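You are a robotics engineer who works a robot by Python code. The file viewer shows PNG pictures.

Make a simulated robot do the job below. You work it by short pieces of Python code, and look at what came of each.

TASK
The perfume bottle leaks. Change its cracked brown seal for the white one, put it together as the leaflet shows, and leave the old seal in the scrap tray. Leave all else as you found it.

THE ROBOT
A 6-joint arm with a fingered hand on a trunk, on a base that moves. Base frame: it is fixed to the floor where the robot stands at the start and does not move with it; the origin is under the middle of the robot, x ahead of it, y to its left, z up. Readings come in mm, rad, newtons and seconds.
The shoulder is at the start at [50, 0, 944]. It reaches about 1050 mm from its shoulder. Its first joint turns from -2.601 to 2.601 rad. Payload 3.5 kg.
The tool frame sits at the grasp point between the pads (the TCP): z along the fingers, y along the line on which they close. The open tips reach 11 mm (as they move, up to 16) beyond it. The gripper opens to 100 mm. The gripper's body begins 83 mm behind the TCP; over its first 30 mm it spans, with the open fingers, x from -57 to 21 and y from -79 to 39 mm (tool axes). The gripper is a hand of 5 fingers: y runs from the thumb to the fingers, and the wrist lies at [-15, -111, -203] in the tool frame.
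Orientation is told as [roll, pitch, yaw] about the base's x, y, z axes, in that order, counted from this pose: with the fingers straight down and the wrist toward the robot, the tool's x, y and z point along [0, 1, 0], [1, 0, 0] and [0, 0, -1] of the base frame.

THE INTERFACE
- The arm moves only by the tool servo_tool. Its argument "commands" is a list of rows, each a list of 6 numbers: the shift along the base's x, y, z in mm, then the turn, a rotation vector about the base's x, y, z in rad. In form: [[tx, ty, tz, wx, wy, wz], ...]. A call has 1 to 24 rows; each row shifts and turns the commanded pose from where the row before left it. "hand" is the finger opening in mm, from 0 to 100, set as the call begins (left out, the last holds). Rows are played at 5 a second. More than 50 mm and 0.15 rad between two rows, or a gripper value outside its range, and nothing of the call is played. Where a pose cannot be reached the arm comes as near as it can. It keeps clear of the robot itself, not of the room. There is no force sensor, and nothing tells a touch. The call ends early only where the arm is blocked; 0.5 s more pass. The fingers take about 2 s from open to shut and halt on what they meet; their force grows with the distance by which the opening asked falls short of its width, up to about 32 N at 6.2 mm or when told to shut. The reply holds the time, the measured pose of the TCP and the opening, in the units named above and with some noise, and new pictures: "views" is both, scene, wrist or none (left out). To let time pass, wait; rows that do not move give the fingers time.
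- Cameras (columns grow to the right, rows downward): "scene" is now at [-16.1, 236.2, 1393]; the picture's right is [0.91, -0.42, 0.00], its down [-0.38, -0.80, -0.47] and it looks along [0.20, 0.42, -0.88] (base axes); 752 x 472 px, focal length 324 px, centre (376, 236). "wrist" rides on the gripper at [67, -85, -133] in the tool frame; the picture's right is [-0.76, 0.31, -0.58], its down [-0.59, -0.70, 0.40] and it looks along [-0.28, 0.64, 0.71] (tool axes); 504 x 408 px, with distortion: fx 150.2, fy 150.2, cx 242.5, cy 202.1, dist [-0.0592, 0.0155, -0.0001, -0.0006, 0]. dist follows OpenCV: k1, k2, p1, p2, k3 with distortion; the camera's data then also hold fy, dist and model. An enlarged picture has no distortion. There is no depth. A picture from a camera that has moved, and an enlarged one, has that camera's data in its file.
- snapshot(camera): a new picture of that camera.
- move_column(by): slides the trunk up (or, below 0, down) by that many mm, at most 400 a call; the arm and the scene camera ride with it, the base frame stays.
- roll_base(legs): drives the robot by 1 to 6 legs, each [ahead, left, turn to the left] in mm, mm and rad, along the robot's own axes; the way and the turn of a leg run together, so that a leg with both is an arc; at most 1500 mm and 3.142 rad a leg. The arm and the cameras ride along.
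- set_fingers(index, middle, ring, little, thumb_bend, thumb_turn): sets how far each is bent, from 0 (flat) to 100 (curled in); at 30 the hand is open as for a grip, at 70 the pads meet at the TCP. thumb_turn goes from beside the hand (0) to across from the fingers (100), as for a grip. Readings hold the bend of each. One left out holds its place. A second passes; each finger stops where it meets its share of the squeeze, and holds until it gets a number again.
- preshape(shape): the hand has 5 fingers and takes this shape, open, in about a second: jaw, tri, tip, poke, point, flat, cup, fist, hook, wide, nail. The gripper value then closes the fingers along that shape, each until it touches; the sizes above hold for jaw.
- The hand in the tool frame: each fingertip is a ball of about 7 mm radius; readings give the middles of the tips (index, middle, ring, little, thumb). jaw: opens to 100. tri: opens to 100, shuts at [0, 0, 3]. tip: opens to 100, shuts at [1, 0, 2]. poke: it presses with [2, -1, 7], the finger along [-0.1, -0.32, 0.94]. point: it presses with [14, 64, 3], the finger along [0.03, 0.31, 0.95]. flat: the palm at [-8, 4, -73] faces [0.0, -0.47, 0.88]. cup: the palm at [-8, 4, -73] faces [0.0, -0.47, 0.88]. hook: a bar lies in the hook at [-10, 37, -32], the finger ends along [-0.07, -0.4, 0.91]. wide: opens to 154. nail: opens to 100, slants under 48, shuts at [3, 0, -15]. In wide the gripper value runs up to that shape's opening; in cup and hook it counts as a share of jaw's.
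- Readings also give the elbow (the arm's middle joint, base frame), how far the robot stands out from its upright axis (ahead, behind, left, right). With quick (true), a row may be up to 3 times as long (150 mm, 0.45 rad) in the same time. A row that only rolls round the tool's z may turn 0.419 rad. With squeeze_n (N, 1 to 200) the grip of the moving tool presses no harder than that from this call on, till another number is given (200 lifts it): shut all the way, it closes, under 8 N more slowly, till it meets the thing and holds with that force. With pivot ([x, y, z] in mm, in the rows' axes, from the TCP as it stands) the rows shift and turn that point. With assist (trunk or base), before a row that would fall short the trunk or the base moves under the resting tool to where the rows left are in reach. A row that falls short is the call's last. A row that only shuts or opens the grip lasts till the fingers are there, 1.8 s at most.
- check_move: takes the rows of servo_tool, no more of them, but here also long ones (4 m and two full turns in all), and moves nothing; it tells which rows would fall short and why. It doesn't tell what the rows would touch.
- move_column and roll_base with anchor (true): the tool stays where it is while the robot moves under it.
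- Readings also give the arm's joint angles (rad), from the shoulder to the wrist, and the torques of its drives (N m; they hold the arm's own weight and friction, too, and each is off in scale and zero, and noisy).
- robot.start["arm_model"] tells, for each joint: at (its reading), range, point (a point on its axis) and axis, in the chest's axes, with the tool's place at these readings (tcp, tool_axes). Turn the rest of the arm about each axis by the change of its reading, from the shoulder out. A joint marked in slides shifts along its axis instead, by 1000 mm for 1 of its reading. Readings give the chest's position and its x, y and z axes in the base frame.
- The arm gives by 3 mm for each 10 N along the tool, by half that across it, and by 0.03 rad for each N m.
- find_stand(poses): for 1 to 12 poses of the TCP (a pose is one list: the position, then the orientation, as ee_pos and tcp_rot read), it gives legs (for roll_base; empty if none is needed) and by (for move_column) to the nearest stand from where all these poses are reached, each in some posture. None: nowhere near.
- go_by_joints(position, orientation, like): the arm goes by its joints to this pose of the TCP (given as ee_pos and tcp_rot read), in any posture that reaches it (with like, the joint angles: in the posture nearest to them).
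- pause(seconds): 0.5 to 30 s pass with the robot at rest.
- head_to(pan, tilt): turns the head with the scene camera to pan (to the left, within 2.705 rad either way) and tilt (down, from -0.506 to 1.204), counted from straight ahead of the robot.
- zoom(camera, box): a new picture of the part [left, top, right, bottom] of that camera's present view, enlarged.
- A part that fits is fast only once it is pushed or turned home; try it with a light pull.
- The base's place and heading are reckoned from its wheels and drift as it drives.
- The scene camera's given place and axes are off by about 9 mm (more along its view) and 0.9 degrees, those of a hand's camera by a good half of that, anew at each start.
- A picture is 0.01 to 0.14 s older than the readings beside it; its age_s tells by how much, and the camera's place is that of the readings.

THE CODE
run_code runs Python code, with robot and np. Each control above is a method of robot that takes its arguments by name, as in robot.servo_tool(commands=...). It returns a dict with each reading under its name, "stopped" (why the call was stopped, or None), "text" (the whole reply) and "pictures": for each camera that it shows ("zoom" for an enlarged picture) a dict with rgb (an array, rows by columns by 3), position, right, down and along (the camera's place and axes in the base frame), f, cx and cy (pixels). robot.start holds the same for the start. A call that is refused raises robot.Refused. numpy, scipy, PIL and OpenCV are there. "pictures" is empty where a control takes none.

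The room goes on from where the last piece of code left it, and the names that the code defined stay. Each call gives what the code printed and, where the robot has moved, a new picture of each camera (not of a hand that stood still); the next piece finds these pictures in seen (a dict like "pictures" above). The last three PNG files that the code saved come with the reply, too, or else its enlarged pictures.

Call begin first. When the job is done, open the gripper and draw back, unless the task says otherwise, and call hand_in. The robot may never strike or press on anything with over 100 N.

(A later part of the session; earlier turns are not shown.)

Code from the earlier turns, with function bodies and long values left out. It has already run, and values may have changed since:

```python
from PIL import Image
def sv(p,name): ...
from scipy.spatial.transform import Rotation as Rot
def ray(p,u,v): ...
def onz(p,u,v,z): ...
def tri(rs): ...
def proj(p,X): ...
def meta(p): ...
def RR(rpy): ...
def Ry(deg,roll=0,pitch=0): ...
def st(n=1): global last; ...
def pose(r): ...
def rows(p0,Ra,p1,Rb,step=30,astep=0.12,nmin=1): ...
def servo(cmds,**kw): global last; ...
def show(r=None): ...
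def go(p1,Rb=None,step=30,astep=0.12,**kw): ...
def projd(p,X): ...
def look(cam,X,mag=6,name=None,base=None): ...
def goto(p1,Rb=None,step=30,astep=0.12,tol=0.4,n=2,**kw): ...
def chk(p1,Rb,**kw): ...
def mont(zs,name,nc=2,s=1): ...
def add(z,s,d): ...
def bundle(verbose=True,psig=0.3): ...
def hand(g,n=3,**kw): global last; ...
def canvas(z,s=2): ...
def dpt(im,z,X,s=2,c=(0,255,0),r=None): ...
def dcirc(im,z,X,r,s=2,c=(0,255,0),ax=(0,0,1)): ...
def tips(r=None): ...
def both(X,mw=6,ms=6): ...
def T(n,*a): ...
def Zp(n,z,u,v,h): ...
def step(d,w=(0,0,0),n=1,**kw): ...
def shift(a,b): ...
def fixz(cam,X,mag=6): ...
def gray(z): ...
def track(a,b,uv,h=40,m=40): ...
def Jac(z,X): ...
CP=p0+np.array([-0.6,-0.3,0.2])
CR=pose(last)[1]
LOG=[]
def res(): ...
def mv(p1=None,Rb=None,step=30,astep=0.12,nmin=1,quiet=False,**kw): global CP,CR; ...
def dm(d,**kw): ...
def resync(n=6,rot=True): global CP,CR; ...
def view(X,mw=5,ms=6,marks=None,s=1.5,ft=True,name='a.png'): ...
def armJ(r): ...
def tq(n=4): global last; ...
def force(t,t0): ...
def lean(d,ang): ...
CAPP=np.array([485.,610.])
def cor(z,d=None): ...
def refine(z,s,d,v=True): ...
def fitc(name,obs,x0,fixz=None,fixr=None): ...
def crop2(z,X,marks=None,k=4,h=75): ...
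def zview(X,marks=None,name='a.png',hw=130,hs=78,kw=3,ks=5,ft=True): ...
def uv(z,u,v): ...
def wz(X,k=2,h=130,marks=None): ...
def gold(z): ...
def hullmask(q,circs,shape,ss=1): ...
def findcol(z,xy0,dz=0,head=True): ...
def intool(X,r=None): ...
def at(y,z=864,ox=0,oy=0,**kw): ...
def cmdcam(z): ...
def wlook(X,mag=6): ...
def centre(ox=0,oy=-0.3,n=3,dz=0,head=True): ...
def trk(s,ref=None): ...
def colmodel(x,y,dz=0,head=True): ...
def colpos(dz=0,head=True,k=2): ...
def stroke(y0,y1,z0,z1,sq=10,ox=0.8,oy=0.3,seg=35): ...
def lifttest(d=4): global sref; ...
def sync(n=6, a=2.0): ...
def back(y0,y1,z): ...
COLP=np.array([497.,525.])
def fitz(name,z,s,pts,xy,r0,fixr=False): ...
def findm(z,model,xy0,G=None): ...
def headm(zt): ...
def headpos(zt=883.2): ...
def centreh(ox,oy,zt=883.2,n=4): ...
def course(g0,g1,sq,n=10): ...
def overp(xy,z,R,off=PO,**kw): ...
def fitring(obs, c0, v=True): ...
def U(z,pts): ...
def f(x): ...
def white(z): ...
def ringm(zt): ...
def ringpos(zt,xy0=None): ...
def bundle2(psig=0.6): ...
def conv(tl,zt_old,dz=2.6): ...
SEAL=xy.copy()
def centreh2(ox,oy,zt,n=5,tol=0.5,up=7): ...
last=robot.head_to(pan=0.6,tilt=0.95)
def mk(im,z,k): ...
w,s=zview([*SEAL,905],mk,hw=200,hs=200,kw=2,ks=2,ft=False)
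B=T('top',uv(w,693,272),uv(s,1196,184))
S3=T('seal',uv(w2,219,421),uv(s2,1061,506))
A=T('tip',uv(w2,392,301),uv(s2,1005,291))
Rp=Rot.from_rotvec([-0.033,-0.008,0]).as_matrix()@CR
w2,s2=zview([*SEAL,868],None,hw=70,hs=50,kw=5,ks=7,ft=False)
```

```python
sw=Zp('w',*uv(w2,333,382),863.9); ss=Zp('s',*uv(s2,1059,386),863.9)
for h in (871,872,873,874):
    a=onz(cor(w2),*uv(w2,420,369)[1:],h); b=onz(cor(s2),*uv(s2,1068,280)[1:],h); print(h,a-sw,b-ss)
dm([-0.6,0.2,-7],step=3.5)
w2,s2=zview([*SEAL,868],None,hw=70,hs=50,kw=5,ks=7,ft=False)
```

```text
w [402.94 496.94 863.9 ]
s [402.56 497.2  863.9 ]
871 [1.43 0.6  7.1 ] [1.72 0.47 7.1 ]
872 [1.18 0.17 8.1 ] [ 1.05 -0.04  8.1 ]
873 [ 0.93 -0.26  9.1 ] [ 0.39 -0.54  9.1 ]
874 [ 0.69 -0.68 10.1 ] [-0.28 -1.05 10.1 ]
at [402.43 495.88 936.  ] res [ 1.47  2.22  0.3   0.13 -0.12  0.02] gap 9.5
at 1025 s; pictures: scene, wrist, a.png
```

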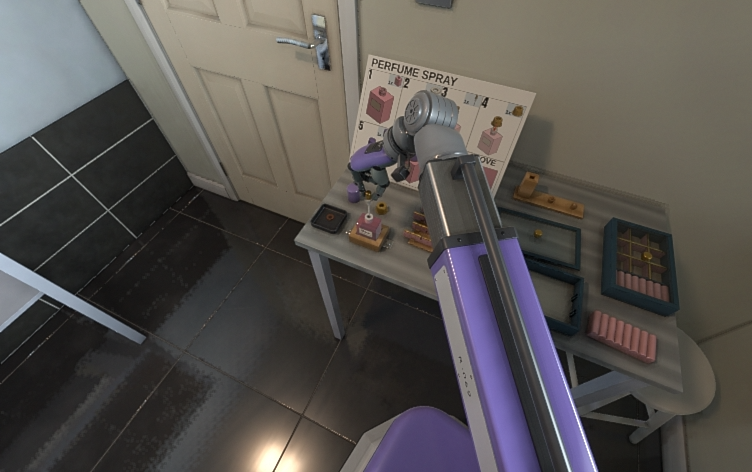

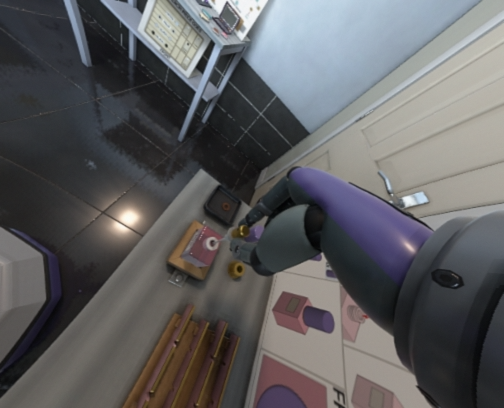

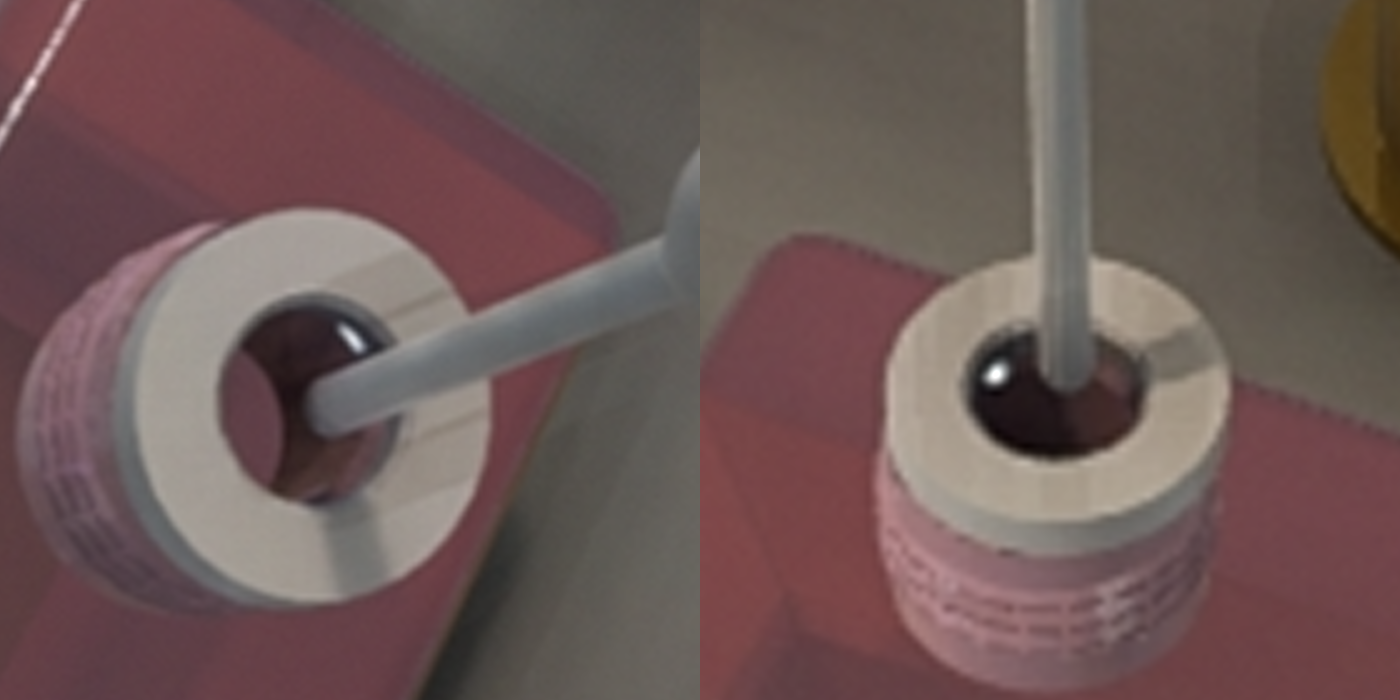

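```python
dm([-0.4,0.1,-16],step=4)
dm([0,0,-17],step=4)
def mk(im,z,k):
    for zz in np.arange(864,915,5): dpt(im,z,[*SEAL,zz],s=k,c=(255,0,0))
w2,s2=zview([*SEAL,882],mk,hw=130,hs=90,kw=3,ks=4,ft=False)
print(w2['crop'],s2['crop'])
```

```text
at [402.03 495.98 920.  ] res [-0.13  2.02 -0.1   0.02 -0.14  0.02] gap 9.5
at [402.03 495.98 903.  ] res [ 1.07  2.02  0.7   0.02 -0.14  0.02] gap 9.5
((np.int64(362), np.int64(257)), 3, 0) ((np.int64(1145), np.int64(561)), 4, 780)
at 1027 s; pictures: scene, wrist, a.png
```

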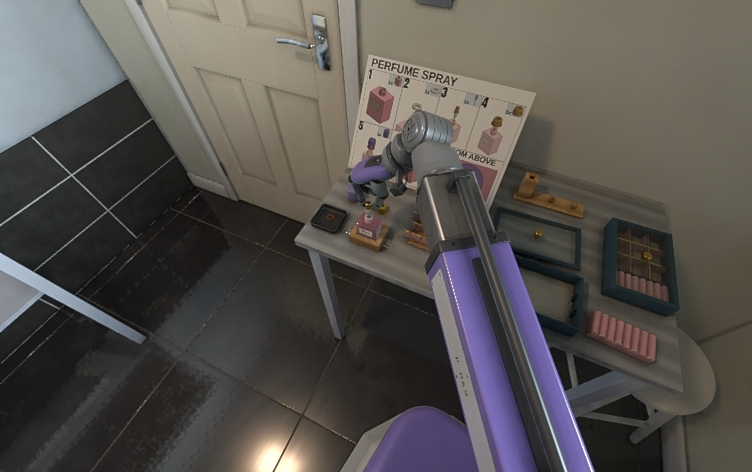

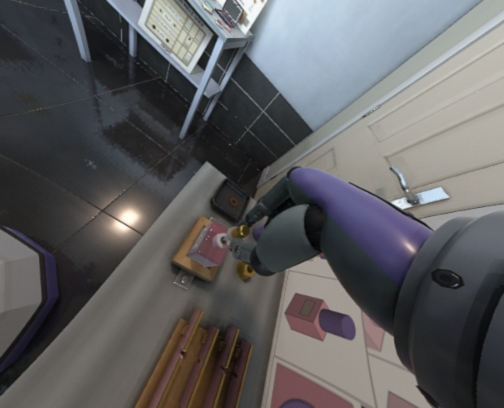

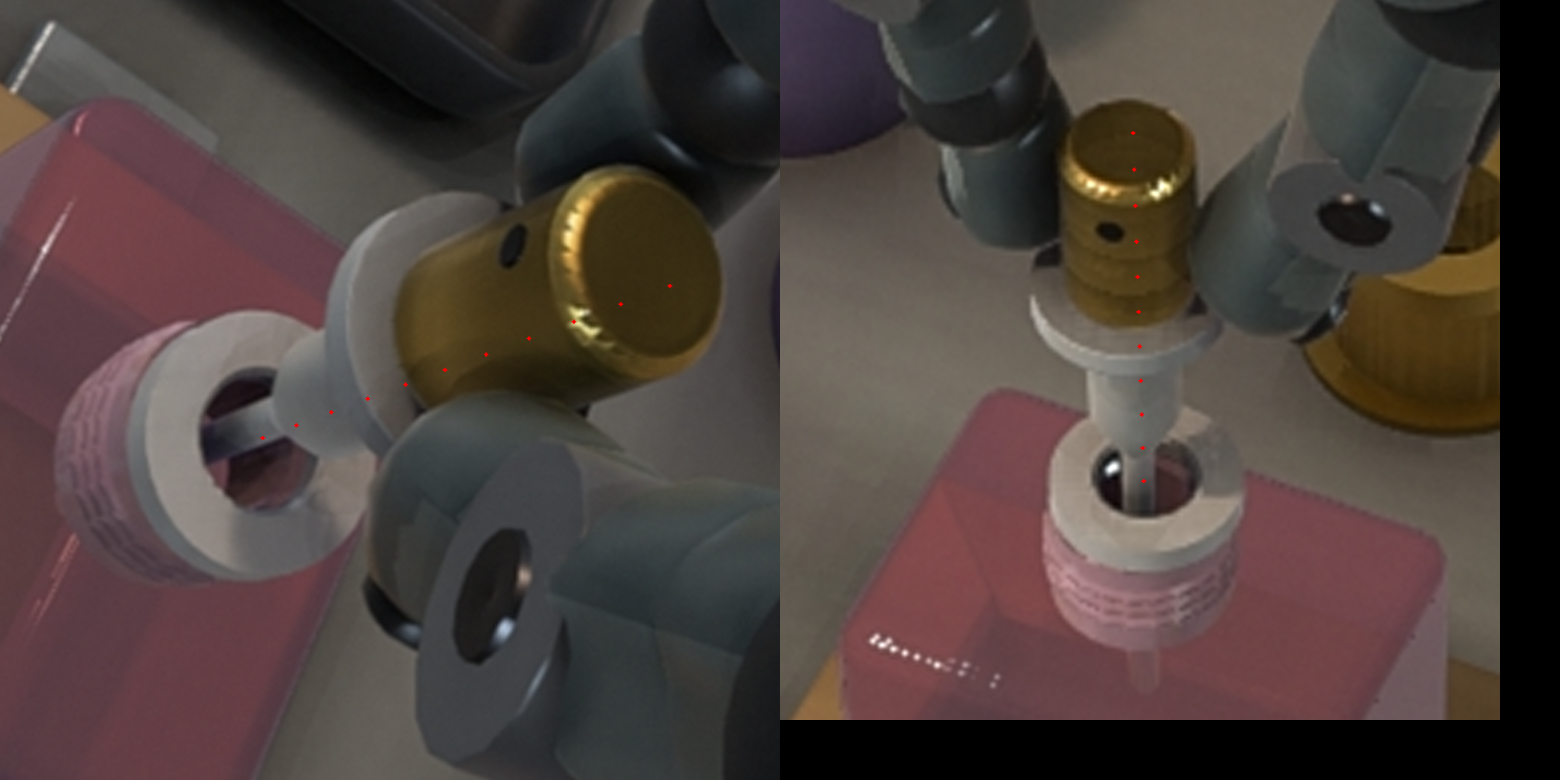

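```python
t0=tq(3)
dm([0.9,-0.35,-5],step=2.5)
w2,s2=zview([*SEAL,872],None,hw=90,hs=60,kw=4,ks=6,ft=False)
print(force(tq(3),t0))
```

```text
at [402.93 495.63 898.  ] res [ 1.87  2.07  0.2   0.13 -0.12  0.02] gap 9.5
[ 0.02 -0.07  0.2  -0.    0.01 -0.01]
at 1030 s; pictures: scene, wrist, a.png
```

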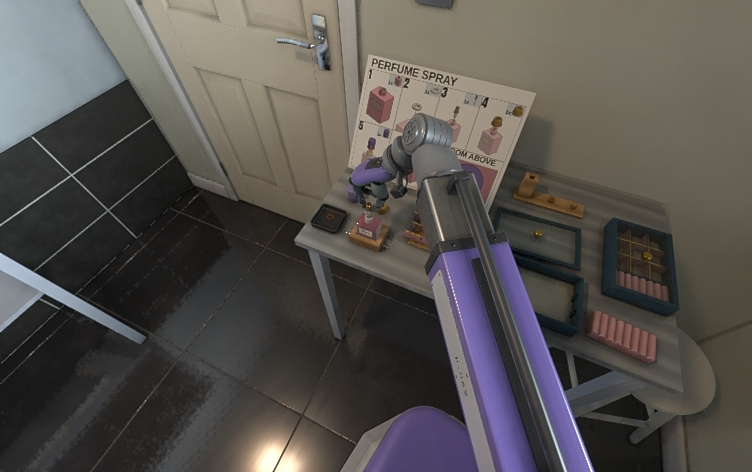

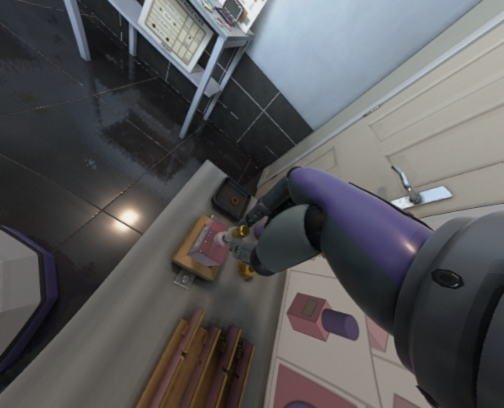

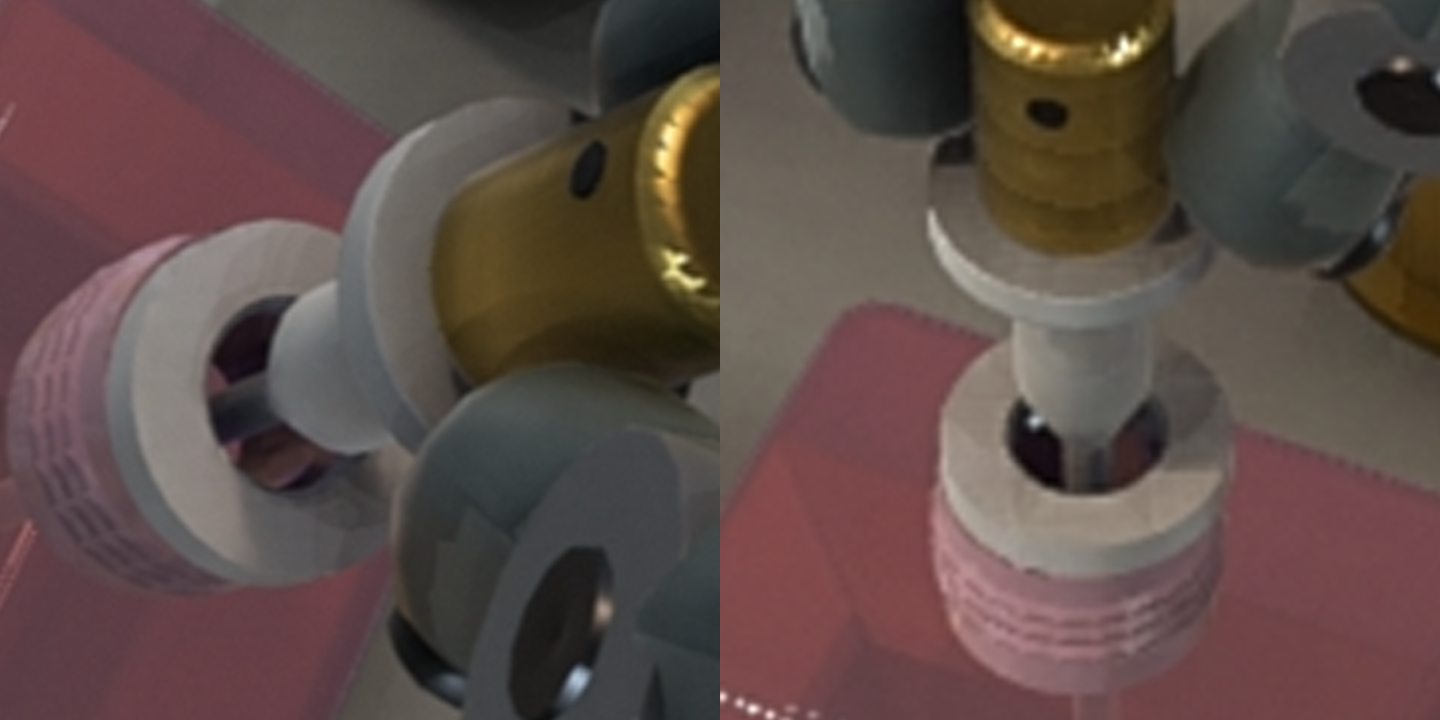

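```python
dm([-0.2,0.2,-6],step=2); print(force(tq(2),t0))
dm([0,0,-6],step=2); print(force(tq(2),t0))
w2,s2=zview([*SEAL,870],None,hw=90,hs=60,kw=4,ks=6,ft=False)
```

```text
at [402.73 495.83 892.  ] res [ 1.77  2.67  1.2   0.13 -0.12  0.02] gap 9.5
[-0.05 -0.33  0.57  0.06 -0.01  0.  ]
at [402.73 495.83 886.  ] res [ 1.57  2.47 -0.7   0.02 -0.14  0.02] gap 9.5
[-0.24 -0.02  0.74  0.02 -0.07 -0.01]
at 1033 s; pictures: scene, wrist, a.png
```

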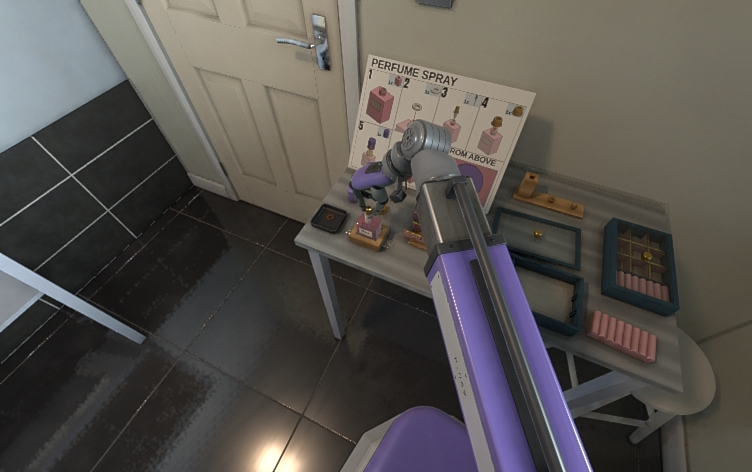

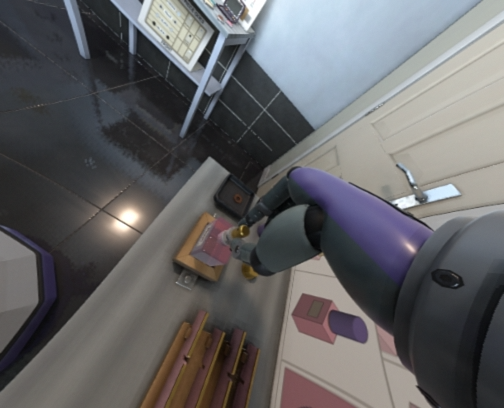

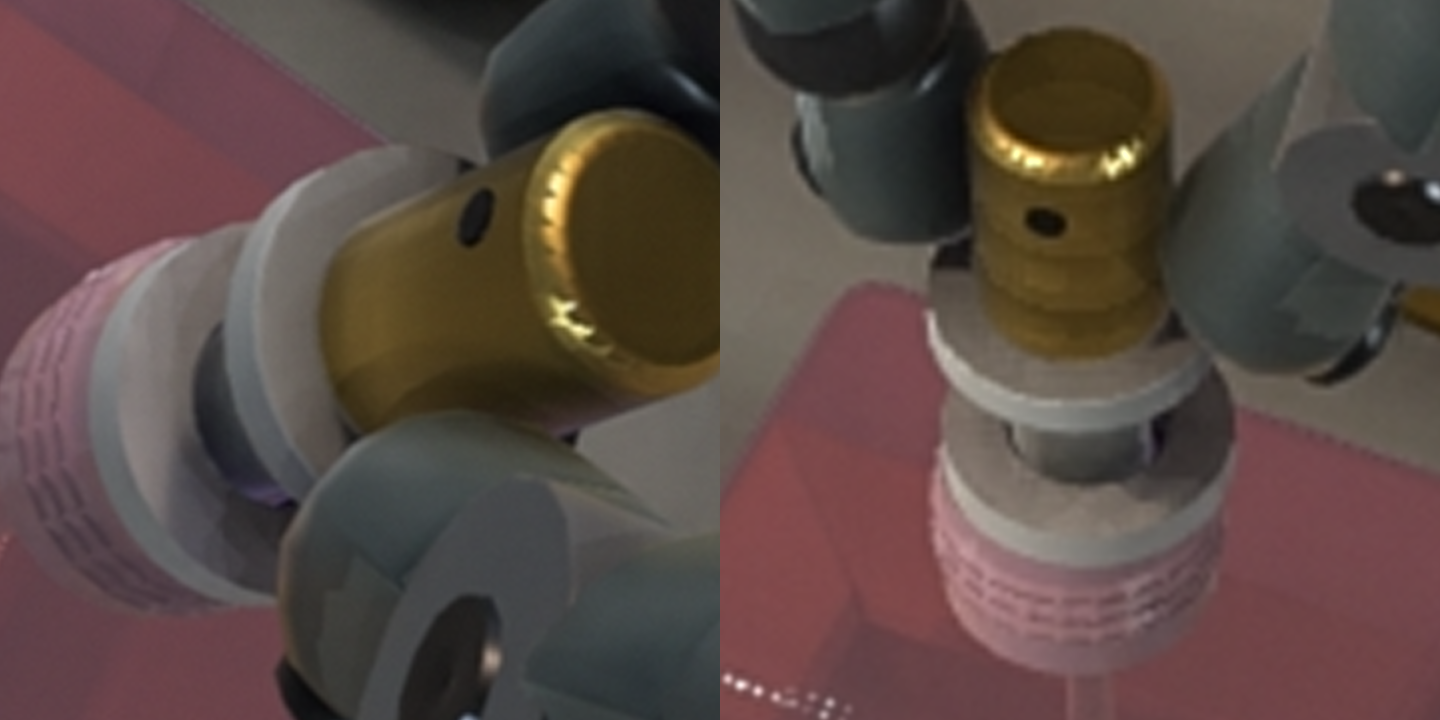

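```python
dm([-0.35,0.5,-4],step=1.5); print(force(tq(2),t0))
w2,s2=zview([*SEAL,868],None,hw=90,hs=60,kw=4,ks=6,ft=False)
```

```text
at [402.38 496.33 882.  ] res [ 1.12  4.17  1.    0.02 -0.14  0.02] gap 9.5
[-0.12 -0.74  0.8   0.06 -0.02 -0.03]
at 1035 s; pictures: scene, wrist, a.png
```

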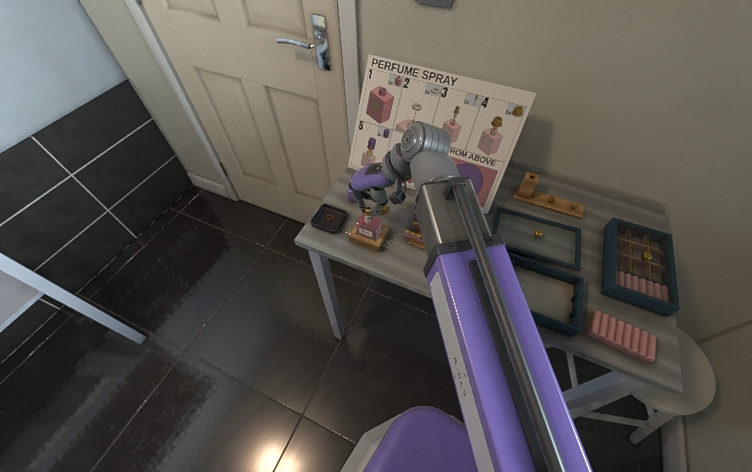

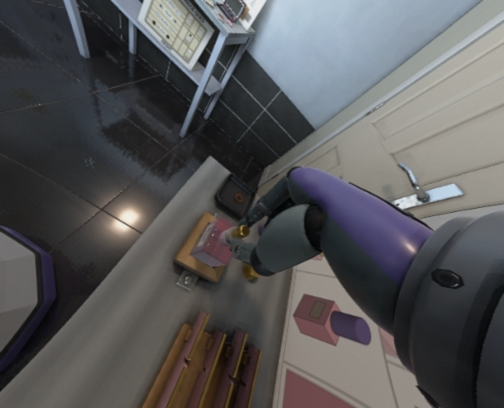

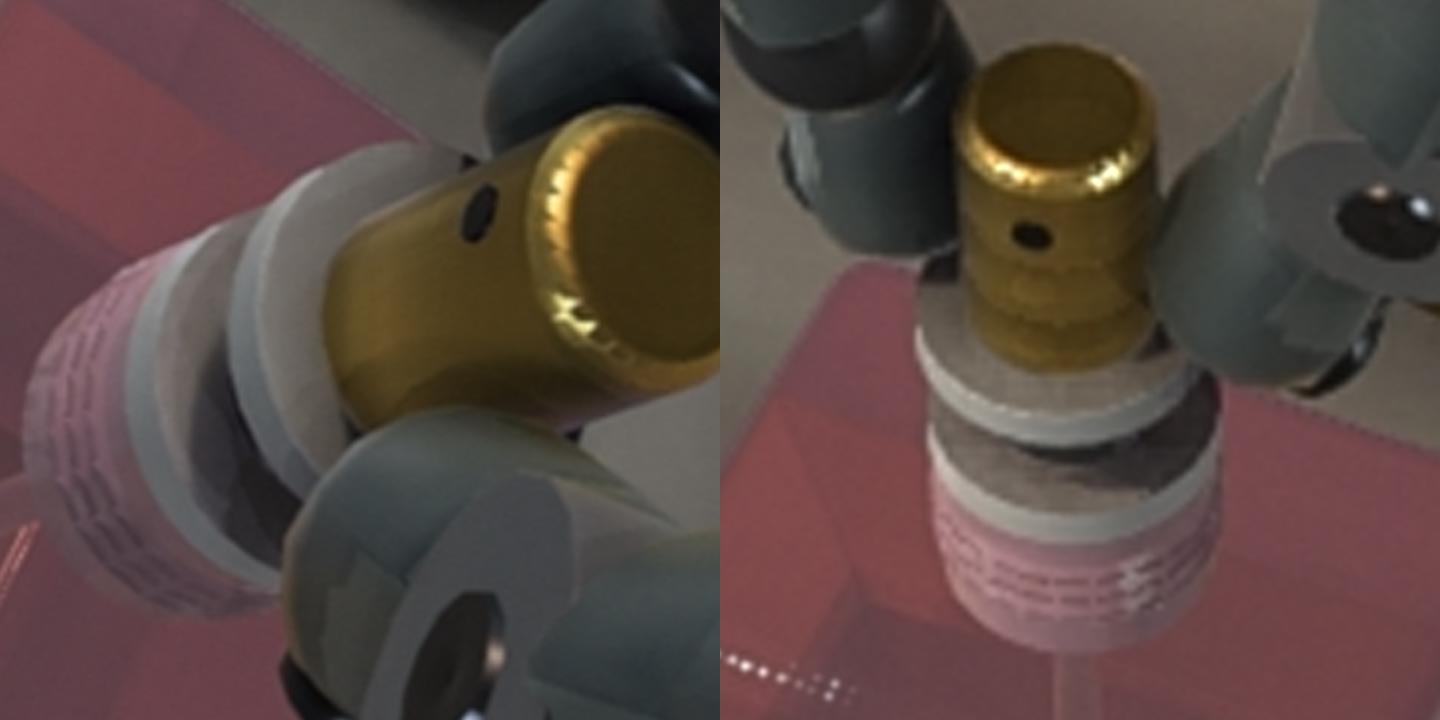

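```python
dm([0.2,-0.35,-4],step=1.5); print(force(tq(2),t0))
dm([0,0,-2],step=1); print(force(tq(2),t0))
w2,s2=zview([*SEAL,868],None,hw=90,hs=60,kw=4,ks=6,ft=False)
```

```text
at [402.58 495.98 878.  ] res [-0.18  2.12  0.4   0.16 -0.23  0.02] gap 9.5
[-0.34 -0.37  0.16  0.04 -0.02 -0.03]
at [402.58 495.98 876.  ] res [ 1.42  2.22  1.2   0.13 -0.12  0.02] gap 9.5
[-0.36 -0.44 -0.05  0.04 -0.03 -0.07]
at 1038 s; pictures: scene, wrist, a.png
```

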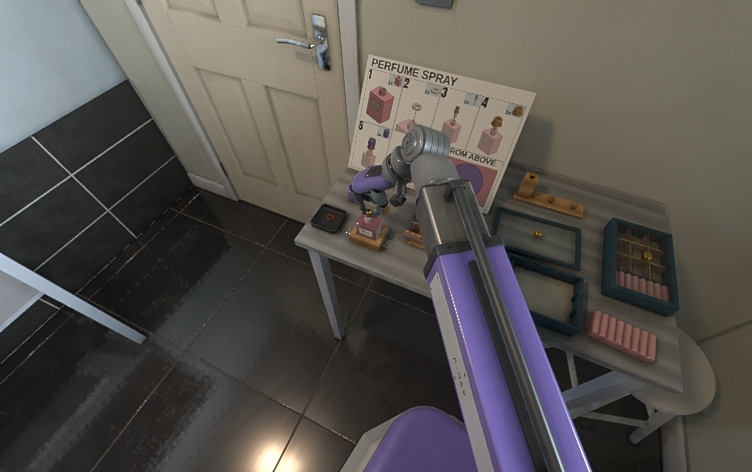

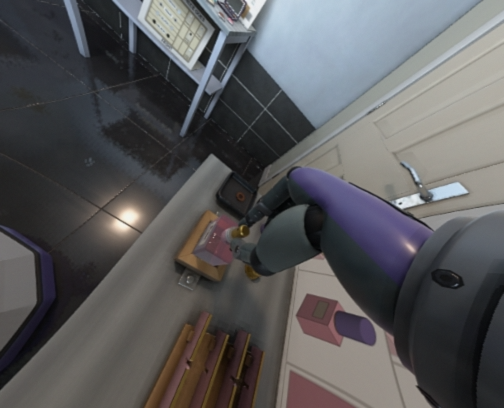

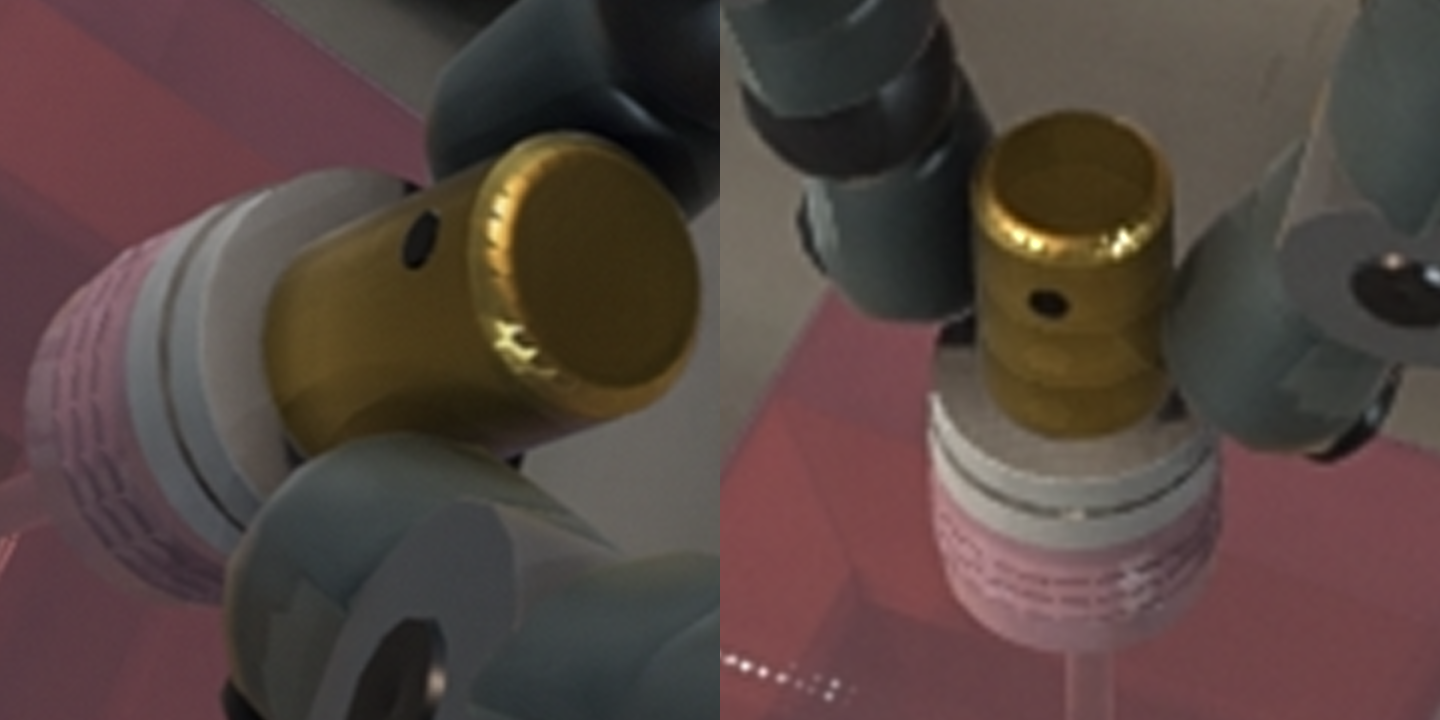

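```python
dm([0,0,-0.9],step=1); print(force(tq(2),t0))
hand(20,3); hand(36,3)
dm([0,0,25],step=6)
w2,s2=zview([*SEAL,870],None,hw=90,hs=60,kw=4,ks=6,ft=False)
print(w2['crop'],s2['crop'])
```

```text
at [402.58 495.98 875.1 ] res [ 0.92  2.52  0.3   0.13 -0.12  0.02] gap 9.5
[-0.55 -0.51 -0.33  0.07 -0.02 -0.02]
at [402.58 495.98 900.1 ] res [ 1.32  1.82 -0.5   0.04 -0.25  0.02] gap 32.4
((np.int64(642), np.int64(498)), 4, 0) ((np.int64(1897), np.int64(1022)), 6, 720)
at 1043 s; pictures: scene, wrist, a.png
```

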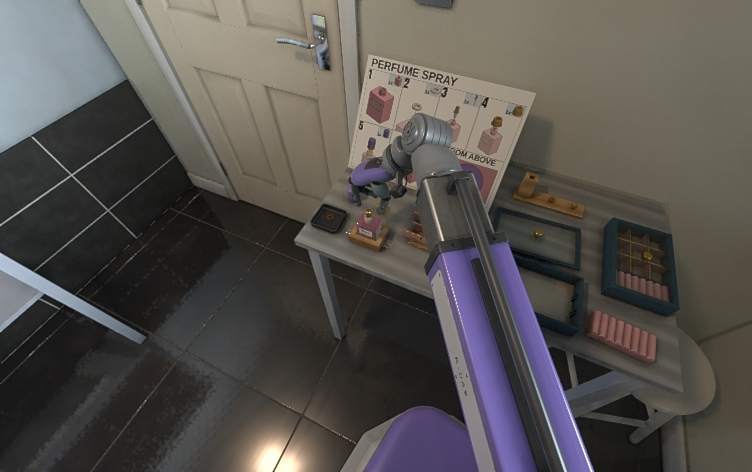

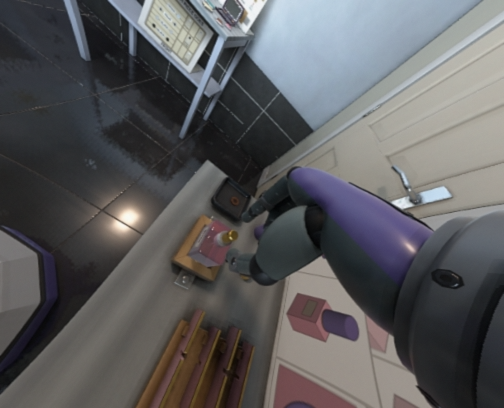

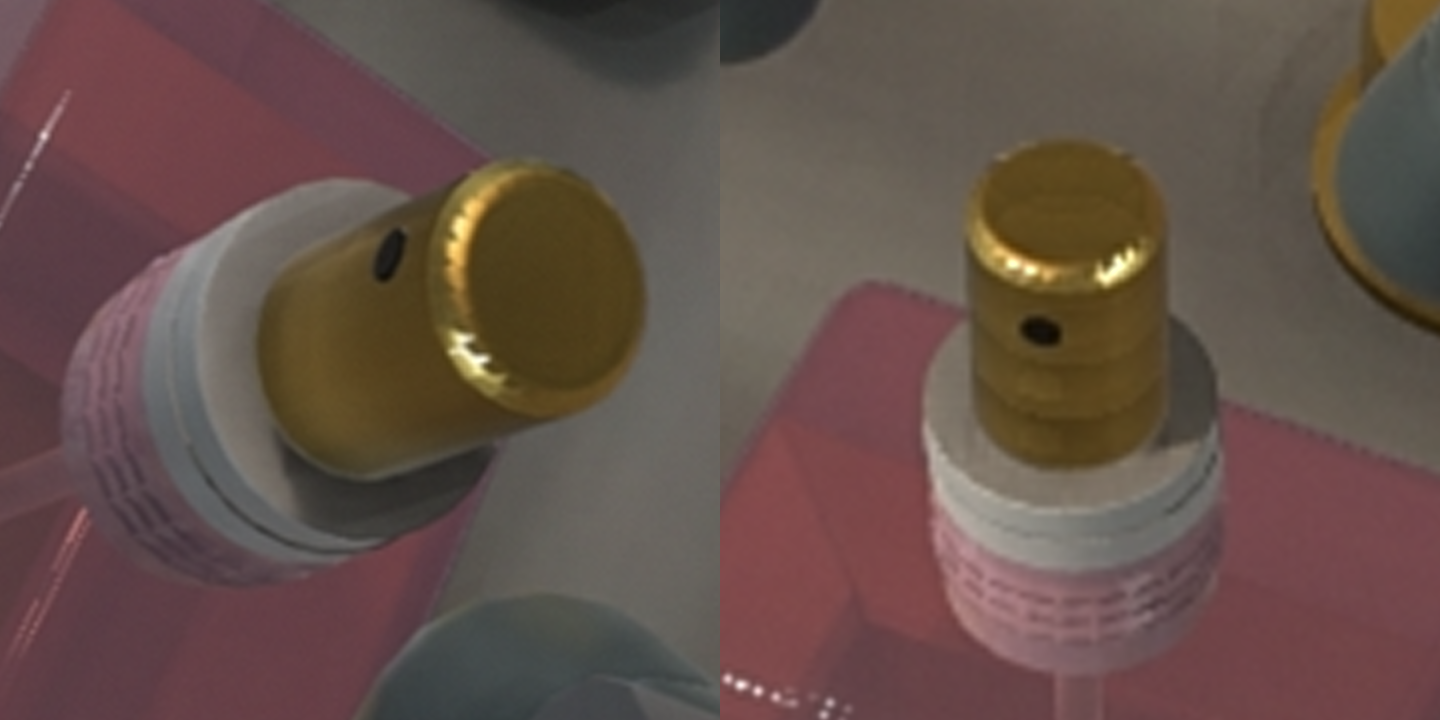

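```python
print(COLP,CAPP)
T('head',uv(w2,540,287),uv(s2,1067,208))
LOG.clear()
mv([CP[0],CP[1],925],Ry(101)); mv([430,505,925]); mv([460,515,920]); mv([497,525,910]); mv([497,525,880]); mv([497,525,850])
resync(6)
hand(46,3)
mv([497.5,525,822],Ry(101),step=10)
w,s=zview([496.6,525.3,800],None,ft=True)
```

```text
[497. 525.] [485. 610.]
head [402.72 498.98 883.55] [0.7 0.7]
at [402.58 495.98 925.  ] res [ 1.42  2.12  0.4   0.18 -0.02 -0.04] gap 32.4
at [430. 505. 925.] res [ 3.2   1.8  -0.8   0.16  0.09  0.07] gap 32.4
at [460. 515. 920.] res [ 2.2   2.4  -0.5   0.16  0.09  0.07] gap 32.4
at [497. 525. 910.] res [1.   1.7  2.1  0.16 0.09 0.07] gap 32.4
at [497. 525. 880.] res [ 2.6   3.4   0.5   0.18 -0.02 -0.04] gap 32.4
at [497. 525. 850.] res [ 1.4   1.2   0.9   0.18 -0.02 -0.04] gap 32.4
resync [1.97 2.1  0.43 0.17 0.03 0.01]
at [497.5 525.  822. ] res [-0.8   0.   -0.7   0.16  0.09 -0.04] gap 47.8
at 1050 s; pictures: scene, wrist, a.png
```

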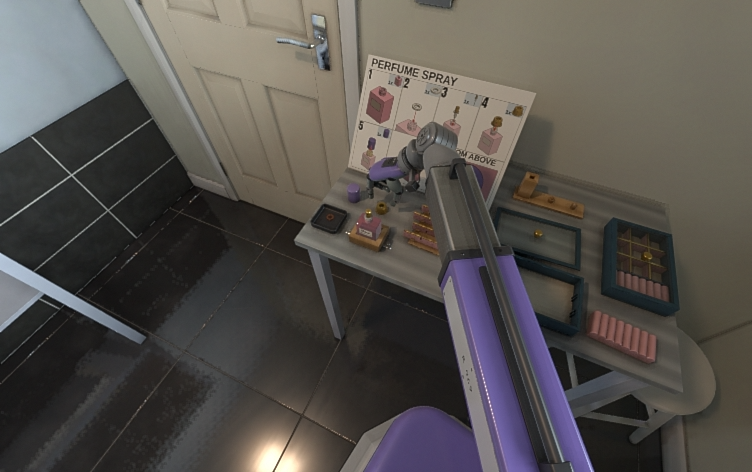

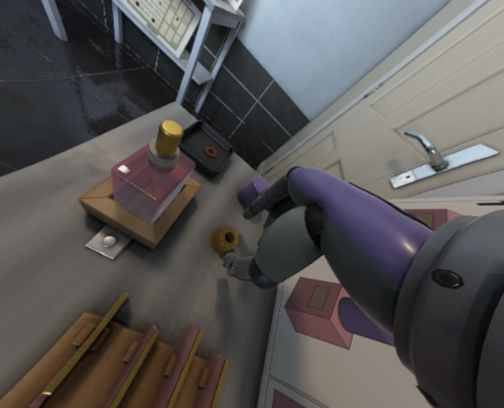

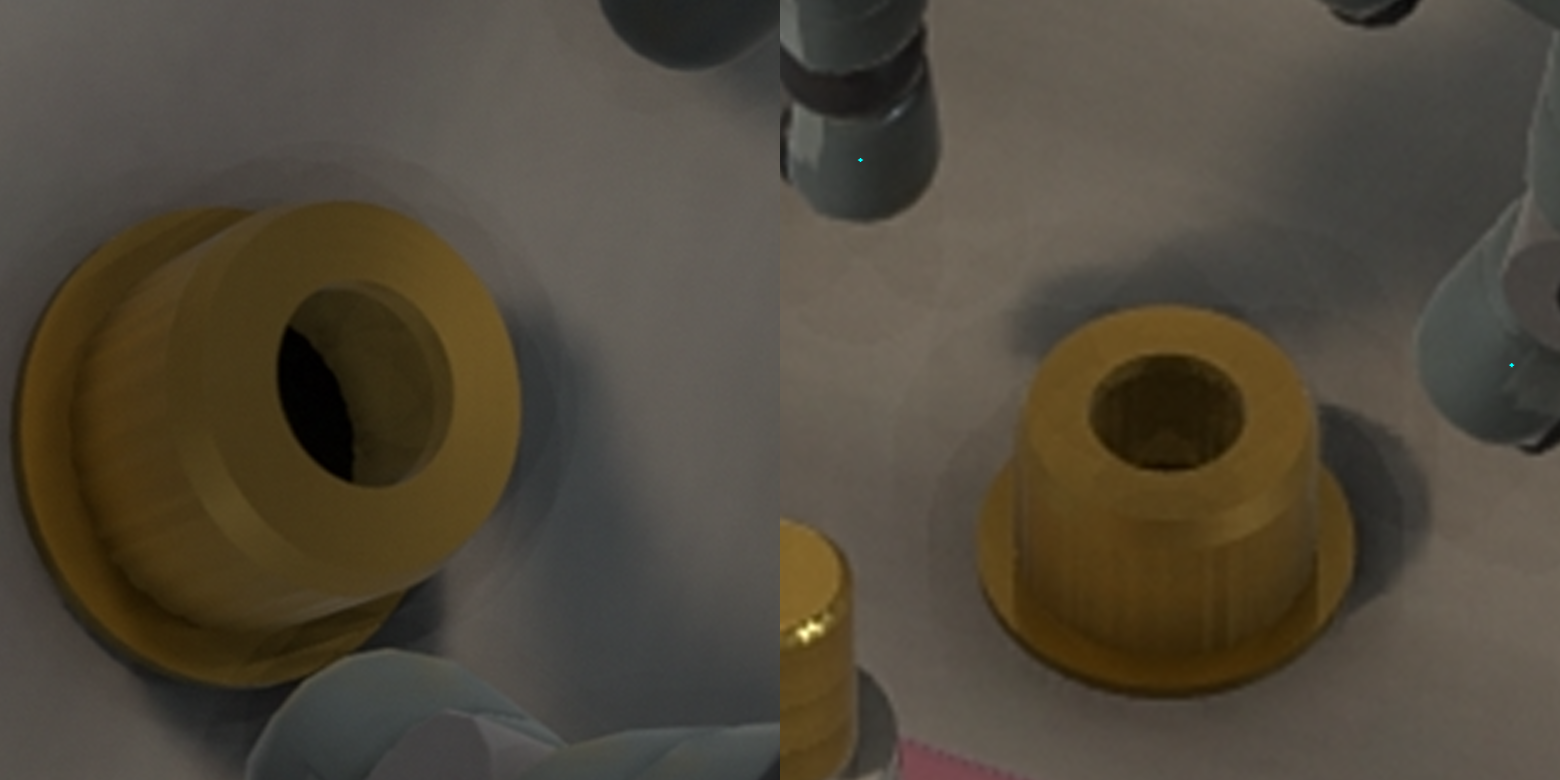

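```python
ZH=885.3
def colm(zb,head=False):
    def f(x,y):
        c=lambda h:(x,y,h+zb); m=[[(c(0),17.0),(c(2),17.0)],[(c(2),13.7),(c(18.5),13.7),(c(20),12.3)]]
        if head: m.append([((x,y,zb+20),6.3),((x,y,ZH-1),6.3),((x,y,ZH),5.3)])
        return m
    return f
def colp(zb,head=False,k=2):
    w=wlook([*CP[:2],CP[2]-4]); xy=findm(w,colm(zb,head),CP[:2])
    def m(im,z,k):
        dcirc(im,z,[*xy,zb+1.3],17.1,k); dcirc(im,z,[*xy,ZH-0.4 if head else zb+20],6.2 if head else 7,k)
    return xy,(CR.T@(np.r_[xy,CP[2]]-CP))[:2],crop2(w,[*CP[:2],CP[2]-4],m,k,130)[0]
def centrec(ox,oy,zb,head=False,n=5,tol=0.55,up=6):
    for i in range(n):
        xy,tl,im=colp(zb,head); print('collar',xy,tl,CP)
        e=tl-[ox,oy]
        if np.abs(e).max()<tol or i==n-1: break
        d=(CR[:,0]*e[0]+CR[:,1]*e[1])*(0.9 if i==0 else 0.7)
        dm(d+[0,0,up],quiet=True); dm([0,0,-up],step=3,quiet=True)
    return xy,tl,im
c=T('collar top',uv(w,364,383),uv(s,1167,411))
overp(c[:2],808,Ry(101),off=(1.4,0.5),step=7); dm([0,0,-12.5],step=4)
hand(40,3)
xy,tl,im=centrec(1.4,0.5,781.7)
Image.fromarray(im).save('b.png')
w,s=zview([496.6,525.3,795],None,ft=True,hw=160,hs=100,kw=2,ks=3)
```

```text
collar top [494.94 524.56 799.42] [0.1 0.1]
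at [496.41 524.33 808.  ] res [-0.61  0.07  1.7   0.16  0.09 -0.04] gap 47.8
at [496.41 524.33 795.5 ] res [-1.81  0.87  0.6   0.18 -0.02 -0.04] gap 47.8
collar [494.21 523.63] [ 2.29 -0.27] [496.41 524.33 795.5 ]
collar [493.75 523.7 ] [1.93 0.58] [495.75 523.5  795.5 ]
at 1055 s; pictures: scene, wrist, b.png, a.png
```

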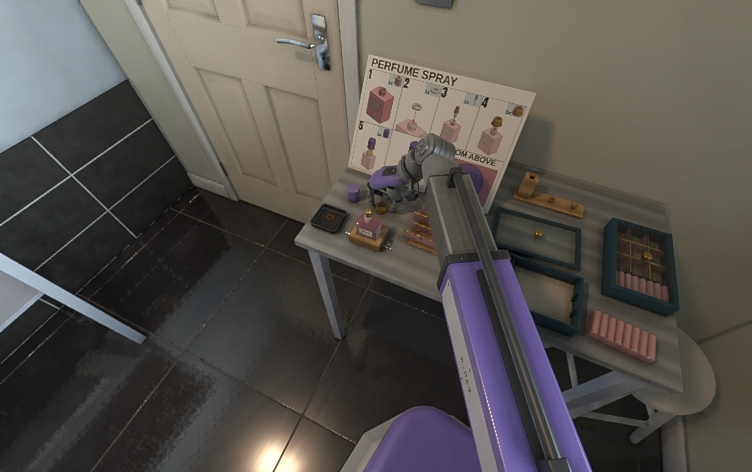

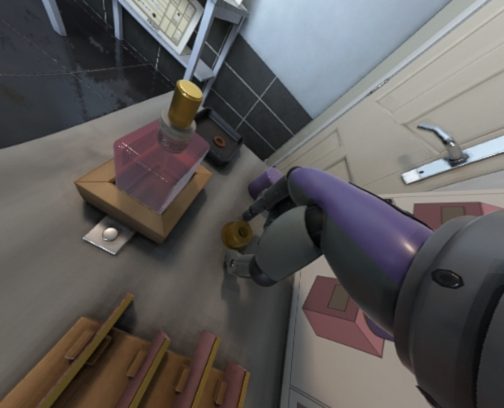

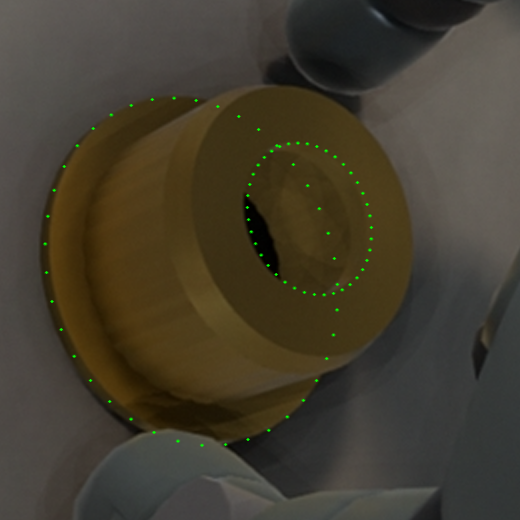

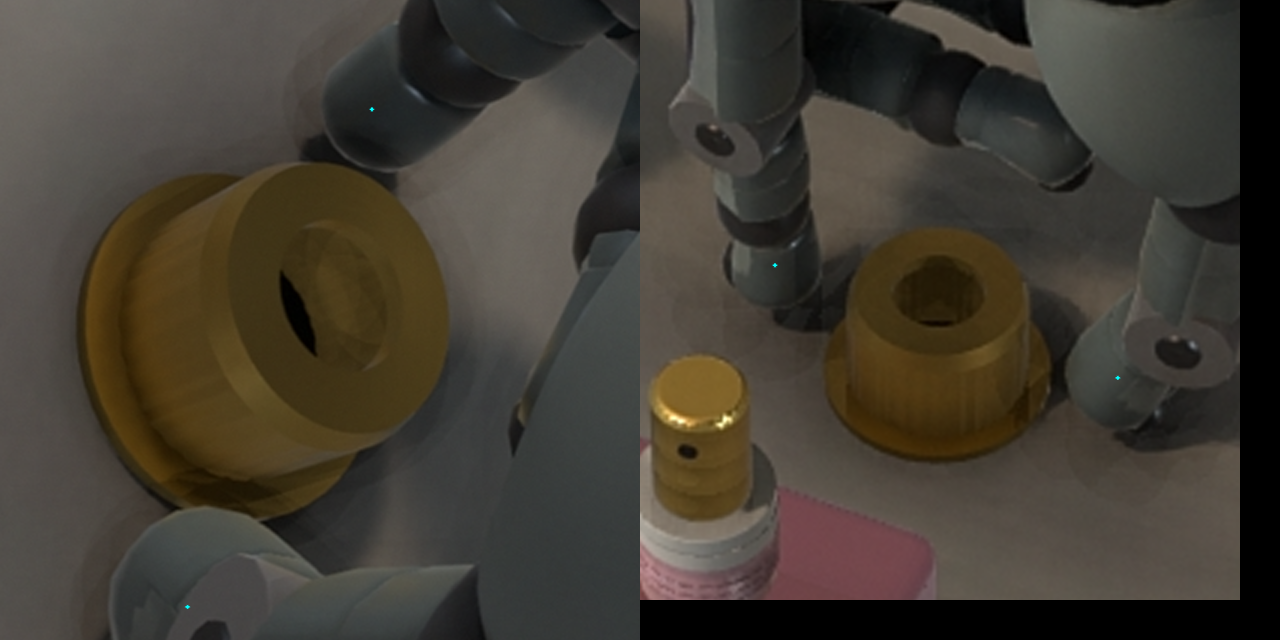

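```python
t0=tq(3)
hand(23,3,squeeze_n=10); hand(23,2)
print(last['finger_gap'],last['fingertips'][0],last['fingertips'][4],force(tq(3),t0))
xy,tl,im0=colp(781.7); print(xy,tl)
dm([0,0,15],step=4)
xy,tl,im=colp(781.7+15); print(xy,tl,last['finger_gap'],last['fingertips'][0],last['fingertips'][4])
mont([im0,im],'b.png',2)
w,s=zview([494.6,524.3,808],None,ft=True,hw=130,hs=78,kw=3,ks=5)
```

```text
23.0 [0.5, 15.8, 3.1] [-1.1, -21.6, 2.7] [ 0.12  0.53 -0.7   0.02  0.01  0.02]
[493.25 521.3 ] [ 2.87 -1.68]
at [495.75 523.5  810.5 ] res [-0.75  1.1   0.1   0.18 -0.02 -0.04] gap 22.0
[493.05 520.85] [ 3.16 -2.09] 22.0 [-0.1, 16.4, 3.3] [-0.4, -22.1, 3.4]
at 1062 s; pictures: scene, wrist, b.png, a.png
```

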